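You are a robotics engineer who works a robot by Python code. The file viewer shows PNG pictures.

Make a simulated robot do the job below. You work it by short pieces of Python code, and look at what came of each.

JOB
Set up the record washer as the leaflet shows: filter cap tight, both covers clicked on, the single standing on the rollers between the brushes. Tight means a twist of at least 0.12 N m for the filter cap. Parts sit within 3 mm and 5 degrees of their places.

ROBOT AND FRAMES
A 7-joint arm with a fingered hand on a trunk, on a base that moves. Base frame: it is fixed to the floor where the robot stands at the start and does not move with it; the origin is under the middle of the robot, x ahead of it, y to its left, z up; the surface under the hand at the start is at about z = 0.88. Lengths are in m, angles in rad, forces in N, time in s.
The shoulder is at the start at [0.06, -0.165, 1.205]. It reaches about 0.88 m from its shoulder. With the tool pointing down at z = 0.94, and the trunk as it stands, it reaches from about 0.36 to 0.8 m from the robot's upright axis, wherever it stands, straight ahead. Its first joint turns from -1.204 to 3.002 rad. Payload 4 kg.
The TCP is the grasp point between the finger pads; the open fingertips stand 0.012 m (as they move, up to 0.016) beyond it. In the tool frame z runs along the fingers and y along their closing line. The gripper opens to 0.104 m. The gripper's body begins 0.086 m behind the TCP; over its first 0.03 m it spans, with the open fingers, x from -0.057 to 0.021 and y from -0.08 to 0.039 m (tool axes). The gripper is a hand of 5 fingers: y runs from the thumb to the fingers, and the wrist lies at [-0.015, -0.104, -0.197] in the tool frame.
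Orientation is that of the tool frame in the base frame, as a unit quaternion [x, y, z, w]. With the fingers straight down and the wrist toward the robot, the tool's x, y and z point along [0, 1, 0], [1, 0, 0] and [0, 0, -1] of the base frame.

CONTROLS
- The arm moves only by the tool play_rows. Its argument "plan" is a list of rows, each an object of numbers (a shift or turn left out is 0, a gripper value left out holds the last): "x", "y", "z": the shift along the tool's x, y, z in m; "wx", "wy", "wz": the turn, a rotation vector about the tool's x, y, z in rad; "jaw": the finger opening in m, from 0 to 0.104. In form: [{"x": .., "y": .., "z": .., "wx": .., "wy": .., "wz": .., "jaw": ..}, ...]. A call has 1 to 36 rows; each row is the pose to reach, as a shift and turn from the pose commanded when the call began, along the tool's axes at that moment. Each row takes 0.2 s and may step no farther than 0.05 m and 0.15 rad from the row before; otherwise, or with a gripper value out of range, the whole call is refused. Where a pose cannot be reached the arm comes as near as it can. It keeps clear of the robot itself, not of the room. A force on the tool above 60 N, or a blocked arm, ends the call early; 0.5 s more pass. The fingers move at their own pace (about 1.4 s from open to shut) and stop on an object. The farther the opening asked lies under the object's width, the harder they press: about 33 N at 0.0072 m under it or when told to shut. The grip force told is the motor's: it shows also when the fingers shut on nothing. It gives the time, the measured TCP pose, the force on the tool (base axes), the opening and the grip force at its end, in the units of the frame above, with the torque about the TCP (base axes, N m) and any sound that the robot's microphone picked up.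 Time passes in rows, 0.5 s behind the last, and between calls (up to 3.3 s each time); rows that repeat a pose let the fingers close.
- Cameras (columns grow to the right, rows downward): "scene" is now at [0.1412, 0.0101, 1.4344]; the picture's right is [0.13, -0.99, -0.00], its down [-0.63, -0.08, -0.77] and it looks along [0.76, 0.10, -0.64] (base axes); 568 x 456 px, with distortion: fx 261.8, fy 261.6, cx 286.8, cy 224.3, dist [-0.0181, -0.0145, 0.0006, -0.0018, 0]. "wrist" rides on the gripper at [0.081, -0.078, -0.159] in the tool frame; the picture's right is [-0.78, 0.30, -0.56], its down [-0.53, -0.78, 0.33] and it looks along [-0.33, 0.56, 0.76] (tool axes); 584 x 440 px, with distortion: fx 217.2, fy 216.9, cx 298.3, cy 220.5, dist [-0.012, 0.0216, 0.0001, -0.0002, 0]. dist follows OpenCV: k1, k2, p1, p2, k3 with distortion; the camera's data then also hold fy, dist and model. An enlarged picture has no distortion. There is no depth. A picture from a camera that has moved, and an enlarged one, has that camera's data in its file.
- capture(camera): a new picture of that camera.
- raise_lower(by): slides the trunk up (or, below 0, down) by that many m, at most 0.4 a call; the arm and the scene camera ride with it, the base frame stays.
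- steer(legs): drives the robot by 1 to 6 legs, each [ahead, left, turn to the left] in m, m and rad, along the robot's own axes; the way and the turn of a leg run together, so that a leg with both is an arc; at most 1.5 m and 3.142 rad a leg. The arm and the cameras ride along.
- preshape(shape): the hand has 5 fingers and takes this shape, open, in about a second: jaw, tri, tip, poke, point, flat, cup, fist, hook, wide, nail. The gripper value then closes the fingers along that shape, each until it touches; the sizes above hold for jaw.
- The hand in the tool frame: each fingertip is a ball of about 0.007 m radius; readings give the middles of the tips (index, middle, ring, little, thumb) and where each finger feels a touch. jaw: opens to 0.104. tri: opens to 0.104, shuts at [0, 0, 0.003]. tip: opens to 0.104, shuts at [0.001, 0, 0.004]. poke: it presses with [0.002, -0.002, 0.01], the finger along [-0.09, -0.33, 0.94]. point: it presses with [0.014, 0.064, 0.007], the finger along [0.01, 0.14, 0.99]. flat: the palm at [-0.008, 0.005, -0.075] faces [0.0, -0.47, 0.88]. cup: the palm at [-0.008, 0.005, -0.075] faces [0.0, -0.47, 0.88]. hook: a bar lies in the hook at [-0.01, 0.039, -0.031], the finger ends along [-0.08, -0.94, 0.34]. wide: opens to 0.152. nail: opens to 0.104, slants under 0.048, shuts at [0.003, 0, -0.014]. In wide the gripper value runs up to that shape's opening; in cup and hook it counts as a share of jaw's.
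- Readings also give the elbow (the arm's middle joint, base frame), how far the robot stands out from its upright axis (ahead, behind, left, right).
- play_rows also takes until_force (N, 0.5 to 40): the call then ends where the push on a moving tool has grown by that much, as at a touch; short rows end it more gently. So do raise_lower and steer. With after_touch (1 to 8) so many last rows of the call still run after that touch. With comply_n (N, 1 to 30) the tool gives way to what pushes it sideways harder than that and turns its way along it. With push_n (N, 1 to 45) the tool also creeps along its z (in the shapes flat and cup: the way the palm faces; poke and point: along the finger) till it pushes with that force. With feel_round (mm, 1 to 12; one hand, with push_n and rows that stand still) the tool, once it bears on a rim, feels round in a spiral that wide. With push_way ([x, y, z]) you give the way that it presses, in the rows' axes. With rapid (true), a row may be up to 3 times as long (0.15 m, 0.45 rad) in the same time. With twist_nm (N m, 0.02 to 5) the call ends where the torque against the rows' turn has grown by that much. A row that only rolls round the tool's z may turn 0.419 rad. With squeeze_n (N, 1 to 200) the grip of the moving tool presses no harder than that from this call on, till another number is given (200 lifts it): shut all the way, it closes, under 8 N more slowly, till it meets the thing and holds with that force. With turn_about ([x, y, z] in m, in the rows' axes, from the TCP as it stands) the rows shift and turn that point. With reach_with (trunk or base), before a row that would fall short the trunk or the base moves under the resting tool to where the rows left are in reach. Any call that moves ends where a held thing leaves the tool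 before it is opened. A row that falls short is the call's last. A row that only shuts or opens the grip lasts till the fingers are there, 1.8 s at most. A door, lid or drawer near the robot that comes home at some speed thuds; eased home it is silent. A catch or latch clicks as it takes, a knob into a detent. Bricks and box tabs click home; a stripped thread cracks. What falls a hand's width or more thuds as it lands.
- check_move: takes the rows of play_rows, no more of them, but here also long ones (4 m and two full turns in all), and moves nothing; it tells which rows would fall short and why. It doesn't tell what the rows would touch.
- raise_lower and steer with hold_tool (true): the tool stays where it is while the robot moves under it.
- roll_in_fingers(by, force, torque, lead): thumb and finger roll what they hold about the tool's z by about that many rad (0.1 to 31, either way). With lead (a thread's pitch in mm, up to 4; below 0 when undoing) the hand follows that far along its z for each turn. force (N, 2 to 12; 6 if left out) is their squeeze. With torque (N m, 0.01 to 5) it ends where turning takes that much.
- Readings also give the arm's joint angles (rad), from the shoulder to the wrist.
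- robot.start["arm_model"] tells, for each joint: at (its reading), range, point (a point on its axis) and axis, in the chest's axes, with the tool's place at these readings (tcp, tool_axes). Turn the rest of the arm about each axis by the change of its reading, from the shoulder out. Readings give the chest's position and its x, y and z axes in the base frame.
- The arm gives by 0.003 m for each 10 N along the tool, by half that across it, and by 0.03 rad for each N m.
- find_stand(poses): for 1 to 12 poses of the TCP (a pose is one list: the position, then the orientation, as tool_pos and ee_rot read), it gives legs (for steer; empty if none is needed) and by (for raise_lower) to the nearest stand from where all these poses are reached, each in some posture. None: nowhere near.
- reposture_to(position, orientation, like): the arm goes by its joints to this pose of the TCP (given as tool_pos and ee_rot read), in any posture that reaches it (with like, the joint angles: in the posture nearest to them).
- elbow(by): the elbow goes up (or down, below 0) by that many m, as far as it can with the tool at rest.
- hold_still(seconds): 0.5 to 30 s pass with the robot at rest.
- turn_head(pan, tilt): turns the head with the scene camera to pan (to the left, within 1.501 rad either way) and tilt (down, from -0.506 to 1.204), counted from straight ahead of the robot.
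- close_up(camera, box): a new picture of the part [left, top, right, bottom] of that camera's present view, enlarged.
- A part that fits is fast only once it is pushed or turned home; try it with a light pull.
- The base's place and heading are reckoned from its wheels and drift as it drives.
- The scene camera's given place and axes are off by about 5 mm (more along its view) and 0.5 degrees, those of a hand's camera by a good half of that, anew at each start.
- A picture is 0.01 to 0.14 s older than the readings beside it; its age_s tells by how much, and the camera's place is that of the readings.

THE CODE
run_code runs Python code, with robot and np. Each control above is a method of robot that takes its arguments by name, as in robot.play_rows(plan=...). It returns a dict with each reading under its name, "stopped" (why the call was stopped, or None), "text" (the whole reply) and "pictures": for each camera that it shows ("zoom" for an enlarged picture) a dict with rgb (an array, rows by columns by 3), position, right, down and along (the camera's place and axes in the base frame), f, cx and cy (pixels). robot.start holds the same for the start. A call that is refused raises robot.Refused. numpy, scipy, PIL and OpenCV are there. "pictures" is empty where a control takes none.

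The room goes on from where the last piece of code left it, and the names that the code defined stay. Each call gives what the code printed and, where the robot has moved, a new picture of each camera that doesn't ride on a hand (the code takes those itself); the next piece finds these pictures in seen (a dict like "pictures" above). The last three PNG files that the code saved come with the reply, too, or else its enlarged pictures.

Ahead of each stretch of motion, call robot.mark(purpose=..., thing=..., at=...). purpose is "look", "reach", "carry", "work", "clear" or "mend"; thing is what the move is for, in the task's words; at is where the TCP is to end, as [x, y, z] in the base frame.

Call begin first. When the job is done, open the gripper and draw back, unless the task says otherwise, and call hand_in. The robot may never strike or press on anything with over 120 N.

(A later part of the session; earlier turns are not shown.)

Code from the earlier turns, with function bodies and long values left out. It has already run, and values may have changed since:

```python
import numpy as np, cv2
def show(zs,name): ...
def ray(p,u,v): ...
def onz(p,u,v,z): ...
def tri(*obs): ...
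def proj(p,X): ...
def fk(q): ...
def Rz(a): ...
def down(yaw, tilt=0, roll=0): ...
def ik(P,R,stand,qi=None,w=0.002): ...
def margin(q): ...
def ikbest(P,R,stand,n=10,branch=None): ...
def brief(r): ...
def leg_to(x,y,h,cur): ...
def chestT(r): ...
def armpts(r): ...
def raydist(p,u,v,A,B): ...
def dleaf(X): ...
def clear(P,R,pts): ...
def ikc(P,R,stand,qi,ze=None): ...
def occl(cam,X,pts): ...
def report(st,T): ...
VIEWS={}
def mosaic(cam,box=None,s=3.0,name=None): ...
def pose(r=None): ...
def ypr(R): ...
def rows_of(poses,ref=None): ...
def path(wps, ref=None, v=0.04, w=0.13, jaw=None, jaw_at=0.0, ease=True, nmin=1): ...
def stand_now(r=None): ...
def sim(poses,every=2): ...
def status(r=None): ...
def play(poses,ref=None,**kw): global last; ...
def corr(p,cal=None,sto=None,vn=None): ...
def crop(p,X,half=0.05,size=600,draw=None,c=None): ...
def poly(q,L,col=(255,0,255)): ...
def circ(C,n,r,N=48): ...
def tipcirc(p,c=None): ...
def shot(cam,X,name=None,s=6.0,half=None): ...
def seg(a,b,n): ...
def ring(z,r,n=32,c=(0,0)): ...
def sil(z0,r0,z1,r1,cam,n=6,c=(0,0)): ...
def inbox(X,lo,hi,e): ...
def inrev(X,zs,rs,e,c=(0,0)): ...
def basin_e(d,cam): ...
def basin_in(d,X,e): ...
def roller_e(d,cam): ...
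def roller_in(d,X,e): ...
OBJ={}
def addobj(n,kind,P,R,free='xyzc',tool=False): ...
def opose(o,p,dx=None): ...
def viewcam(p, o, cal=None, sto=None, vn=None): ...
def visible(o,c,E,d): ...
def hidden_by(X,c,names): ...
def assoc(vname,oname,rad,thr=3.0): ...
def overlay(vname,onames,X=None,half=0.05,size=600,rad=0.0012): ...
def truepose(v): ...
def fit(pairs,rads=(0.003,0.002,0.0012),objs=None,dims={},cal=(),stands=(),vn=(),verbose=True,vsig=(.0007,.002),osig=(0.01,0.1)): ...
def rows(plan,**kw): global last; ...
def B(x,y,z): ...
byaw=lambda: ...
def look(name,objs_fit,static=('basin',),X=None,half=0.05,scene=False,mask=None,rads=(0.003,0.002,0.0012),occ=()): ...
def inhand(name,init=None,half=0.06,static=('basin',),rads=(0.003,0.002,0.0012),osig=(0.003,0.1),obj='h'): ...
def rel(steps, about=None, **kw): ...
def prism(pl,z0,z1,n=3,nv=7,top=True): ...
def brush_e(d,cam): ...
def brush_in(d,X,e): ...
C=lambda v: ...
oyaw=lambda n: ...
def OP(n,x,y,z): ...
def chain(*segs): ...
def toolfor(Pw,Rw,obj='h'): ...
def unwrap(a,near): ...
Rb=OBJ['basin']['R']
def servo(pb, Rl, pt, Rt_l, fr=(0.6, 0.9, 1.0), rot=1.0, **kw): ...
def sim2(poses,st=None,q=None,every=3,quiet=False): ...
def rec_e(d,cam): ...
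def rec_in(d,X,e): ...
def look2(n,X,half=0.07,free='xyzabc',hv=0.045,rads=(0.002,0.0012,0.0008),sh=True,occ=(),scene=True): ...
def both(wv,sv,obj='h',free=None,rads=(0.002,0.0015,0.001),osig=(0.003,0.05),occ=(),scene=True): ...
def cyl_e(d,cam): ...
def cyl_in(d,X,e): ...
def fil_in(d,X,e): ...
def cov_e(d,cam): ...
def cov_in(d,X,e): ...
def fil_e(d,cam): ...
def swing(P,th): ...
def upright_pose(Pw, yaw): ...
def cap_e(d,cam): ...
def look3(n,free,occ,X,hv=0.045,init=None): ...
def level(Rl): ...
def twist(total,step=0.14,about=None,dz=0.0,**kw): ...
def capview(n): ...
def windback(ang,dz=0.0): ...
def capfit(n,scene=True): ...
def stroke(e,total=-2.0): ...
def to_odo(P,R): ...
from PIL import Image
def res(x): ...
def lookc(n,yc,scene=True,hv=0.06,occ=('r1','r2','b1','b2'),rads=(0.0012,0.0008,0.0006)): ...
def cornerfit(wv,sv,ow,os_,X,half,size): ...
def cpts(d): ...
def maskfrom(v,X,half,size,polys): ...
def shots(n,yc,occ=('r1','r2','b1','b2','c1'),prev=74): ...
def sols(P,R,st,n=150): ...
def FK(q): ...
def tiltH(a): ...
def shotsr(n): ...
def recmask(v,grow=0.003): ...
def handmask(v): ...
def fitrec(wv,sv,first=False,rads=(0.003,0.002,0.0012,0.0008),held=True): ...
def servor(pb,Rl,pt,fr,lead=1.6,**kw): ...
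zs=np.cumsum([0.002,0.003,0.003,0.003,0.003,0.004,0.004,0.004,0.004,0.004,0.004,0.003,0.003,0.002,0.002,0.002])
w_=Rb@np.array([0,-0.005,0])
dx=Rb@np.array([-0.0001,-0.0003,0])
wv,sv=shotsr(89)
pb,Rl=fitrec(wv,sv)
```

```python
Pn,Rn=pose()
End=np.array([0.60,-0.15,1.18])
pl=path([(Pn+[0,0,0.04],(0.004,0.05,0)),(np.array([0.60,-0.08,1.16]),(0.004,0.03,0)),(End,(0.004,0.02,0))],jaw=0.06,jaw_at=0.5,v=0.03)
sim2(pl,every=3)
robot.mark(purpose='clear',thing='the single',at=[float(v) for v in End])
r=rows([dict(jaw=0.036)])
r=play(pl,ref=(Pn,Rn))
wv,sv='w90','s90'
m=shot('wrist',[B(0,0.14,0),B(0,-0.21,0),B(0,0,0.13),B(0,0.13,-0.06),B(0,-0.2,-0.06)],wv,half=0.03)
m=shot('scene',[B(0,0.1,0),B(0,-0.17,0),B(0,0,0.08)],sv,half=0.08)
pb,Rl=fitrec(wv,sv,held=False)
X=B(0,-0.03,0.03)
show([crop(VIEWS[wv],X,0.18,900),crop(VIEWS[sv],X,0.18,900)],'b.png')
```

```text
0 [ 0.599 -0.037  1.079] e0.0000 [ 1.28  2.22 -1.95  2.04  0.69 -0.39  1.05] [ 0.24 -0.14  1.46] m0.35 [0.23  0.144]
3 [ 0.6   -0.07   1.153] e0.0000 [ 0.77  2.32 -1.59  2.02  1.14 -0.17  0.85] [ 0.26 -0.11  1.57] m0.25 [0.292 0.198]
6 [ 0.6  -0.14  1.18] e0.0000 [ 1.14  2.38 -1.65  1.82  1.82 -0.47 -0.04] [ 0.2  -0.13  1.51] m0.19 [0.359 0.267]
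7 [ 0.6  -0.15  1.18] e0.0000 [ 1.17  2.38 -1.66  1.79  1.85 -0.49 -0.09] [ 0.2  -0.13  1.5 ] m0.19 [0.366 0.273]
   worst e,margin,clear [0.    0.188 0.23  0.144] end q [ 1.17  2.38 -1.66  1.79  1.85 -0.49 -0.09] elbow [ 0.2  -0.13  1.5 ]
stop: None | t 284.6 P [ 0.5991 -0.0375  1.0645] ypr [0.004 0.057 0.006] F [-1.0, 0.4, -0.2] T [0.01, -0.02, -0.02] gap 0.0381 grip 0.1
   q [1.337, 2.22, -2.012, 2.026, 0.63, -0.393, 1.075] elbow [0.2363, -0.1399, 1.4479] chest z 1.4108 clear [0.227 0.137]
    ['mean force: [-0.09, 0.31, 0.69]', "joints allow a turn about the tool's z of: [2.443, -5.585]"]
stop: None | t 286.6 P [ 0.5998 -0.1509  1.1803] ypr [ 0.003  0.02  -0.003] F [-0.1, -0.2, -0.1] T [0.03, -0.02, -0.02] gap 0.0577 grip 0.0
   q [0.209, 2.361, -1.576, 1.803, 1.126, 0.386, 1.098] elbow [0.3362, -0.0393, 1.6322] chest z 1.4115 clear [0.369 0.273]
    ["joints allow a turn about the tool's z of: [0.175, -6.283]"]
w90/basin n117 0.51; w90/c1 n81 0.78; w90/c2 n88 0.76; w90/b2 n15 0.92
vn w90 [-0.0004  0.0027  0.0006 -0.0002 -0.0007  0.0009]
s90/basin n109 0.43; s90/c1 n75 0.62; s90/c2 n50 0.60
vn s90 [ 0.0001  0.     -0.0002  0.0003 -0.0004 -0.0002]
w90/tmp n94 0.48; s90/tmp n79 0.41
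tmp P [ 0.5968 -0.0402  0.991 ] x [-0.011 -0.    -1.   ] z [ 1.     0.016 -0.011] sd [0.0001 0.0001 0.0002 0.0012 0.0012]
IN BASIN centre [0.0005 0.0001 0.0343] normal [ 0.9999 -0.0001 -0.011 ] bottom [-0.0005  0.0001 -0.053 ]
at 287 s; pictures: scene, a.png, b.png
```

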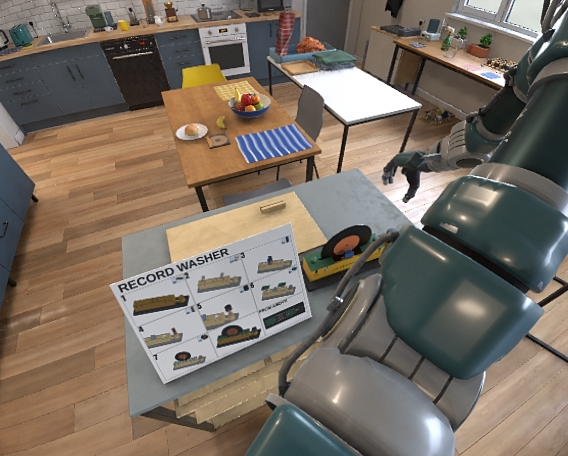

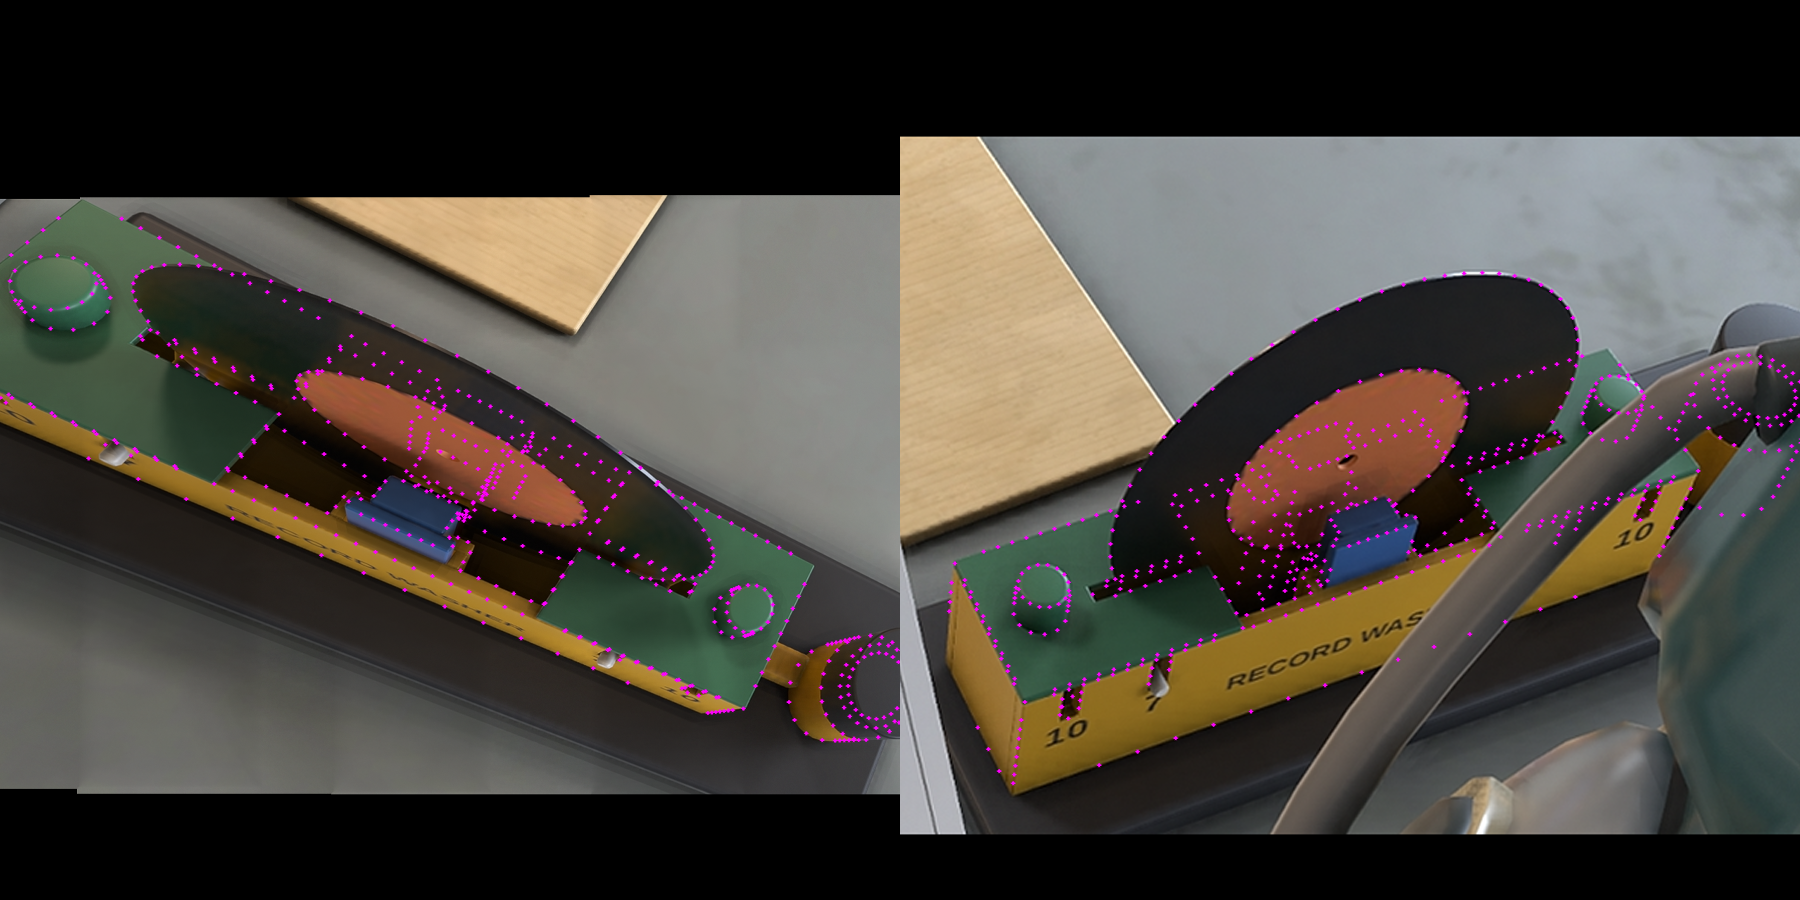

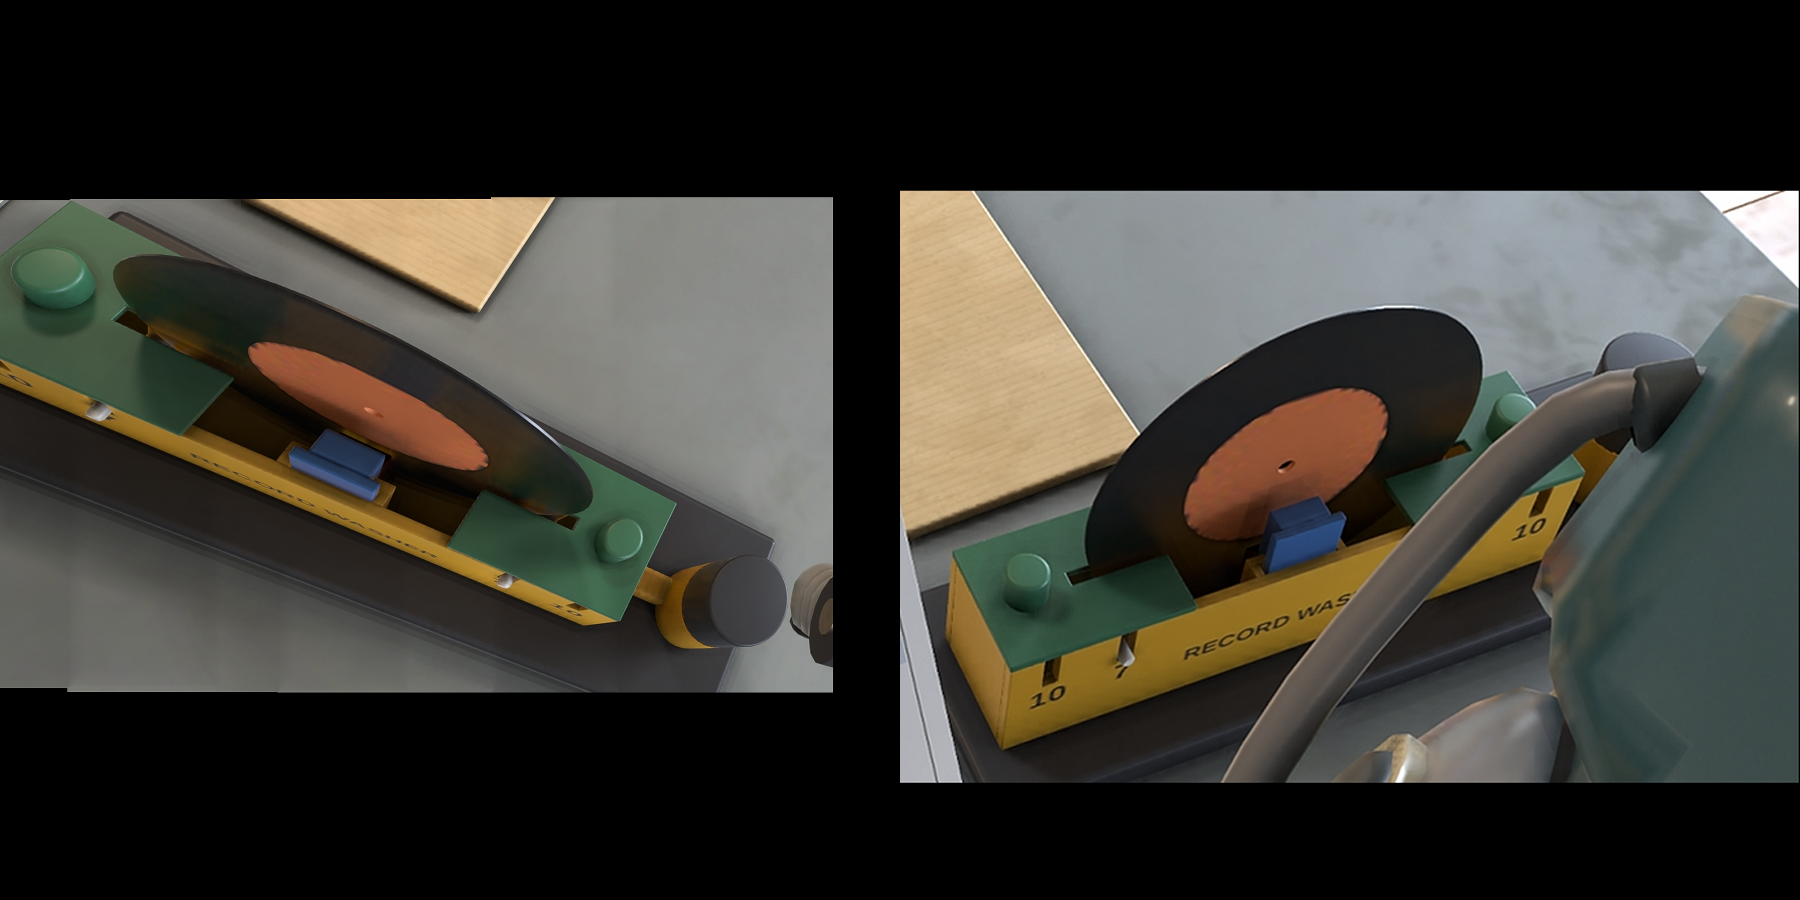

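```python
z1=robot.close_up(camera='scene',box=[105,220,315,388])['pictures']['zoom']
z2=robot.close_up(camera='scene',box=[195,285,315,381])['pictures']['zoom']
z3=robot.close_up(camera='scene',box=[160,170,340,280])['pictures']['zoom']
for z,n in ((z1,'a.png'),(z2,'b.png'),(z3,'c.png')):
    im=Image.fromarray(z['rgb']);im.resize((im.width*2,im.height*2),Image.BICUBIC).save(n)
```

```text
at 287 s; pictures: a.png, b.png, c.png
```

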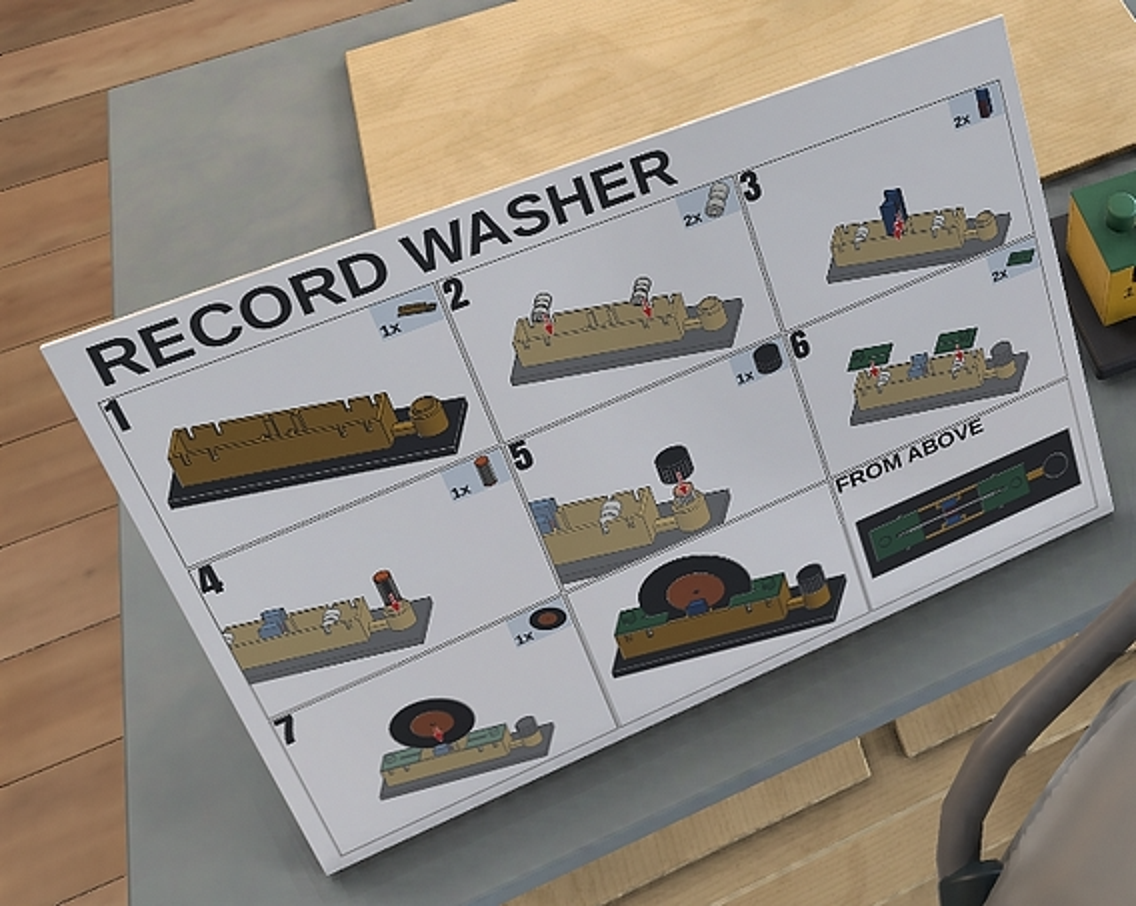

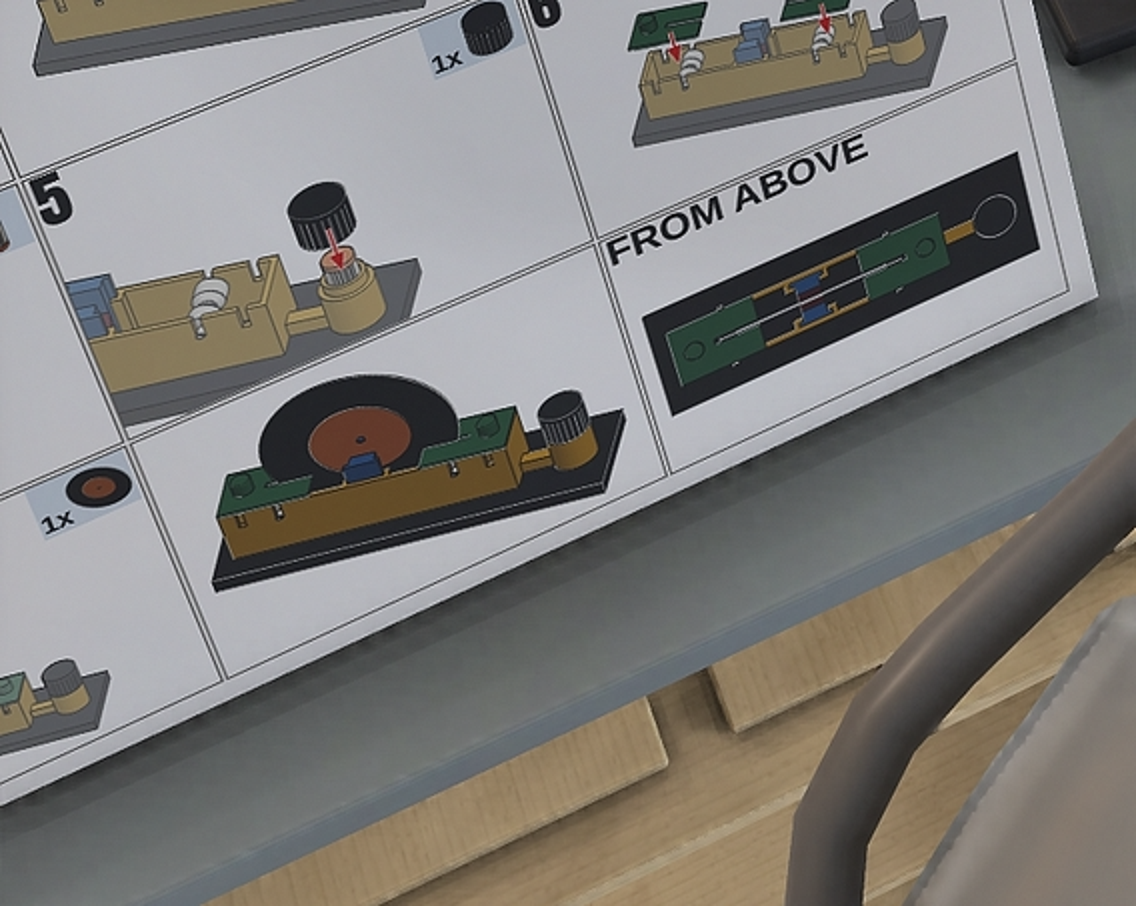

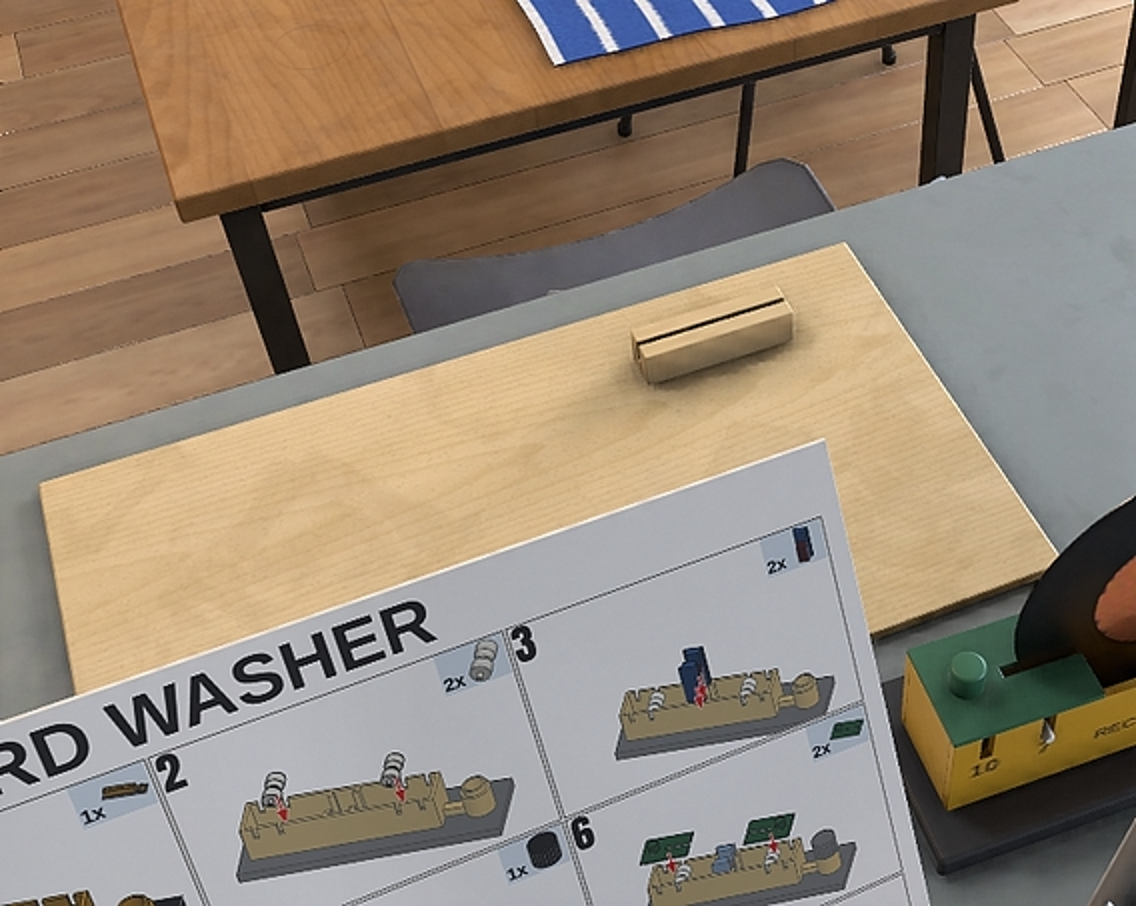

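Request:
hand_in()

```text
Handed in.
```

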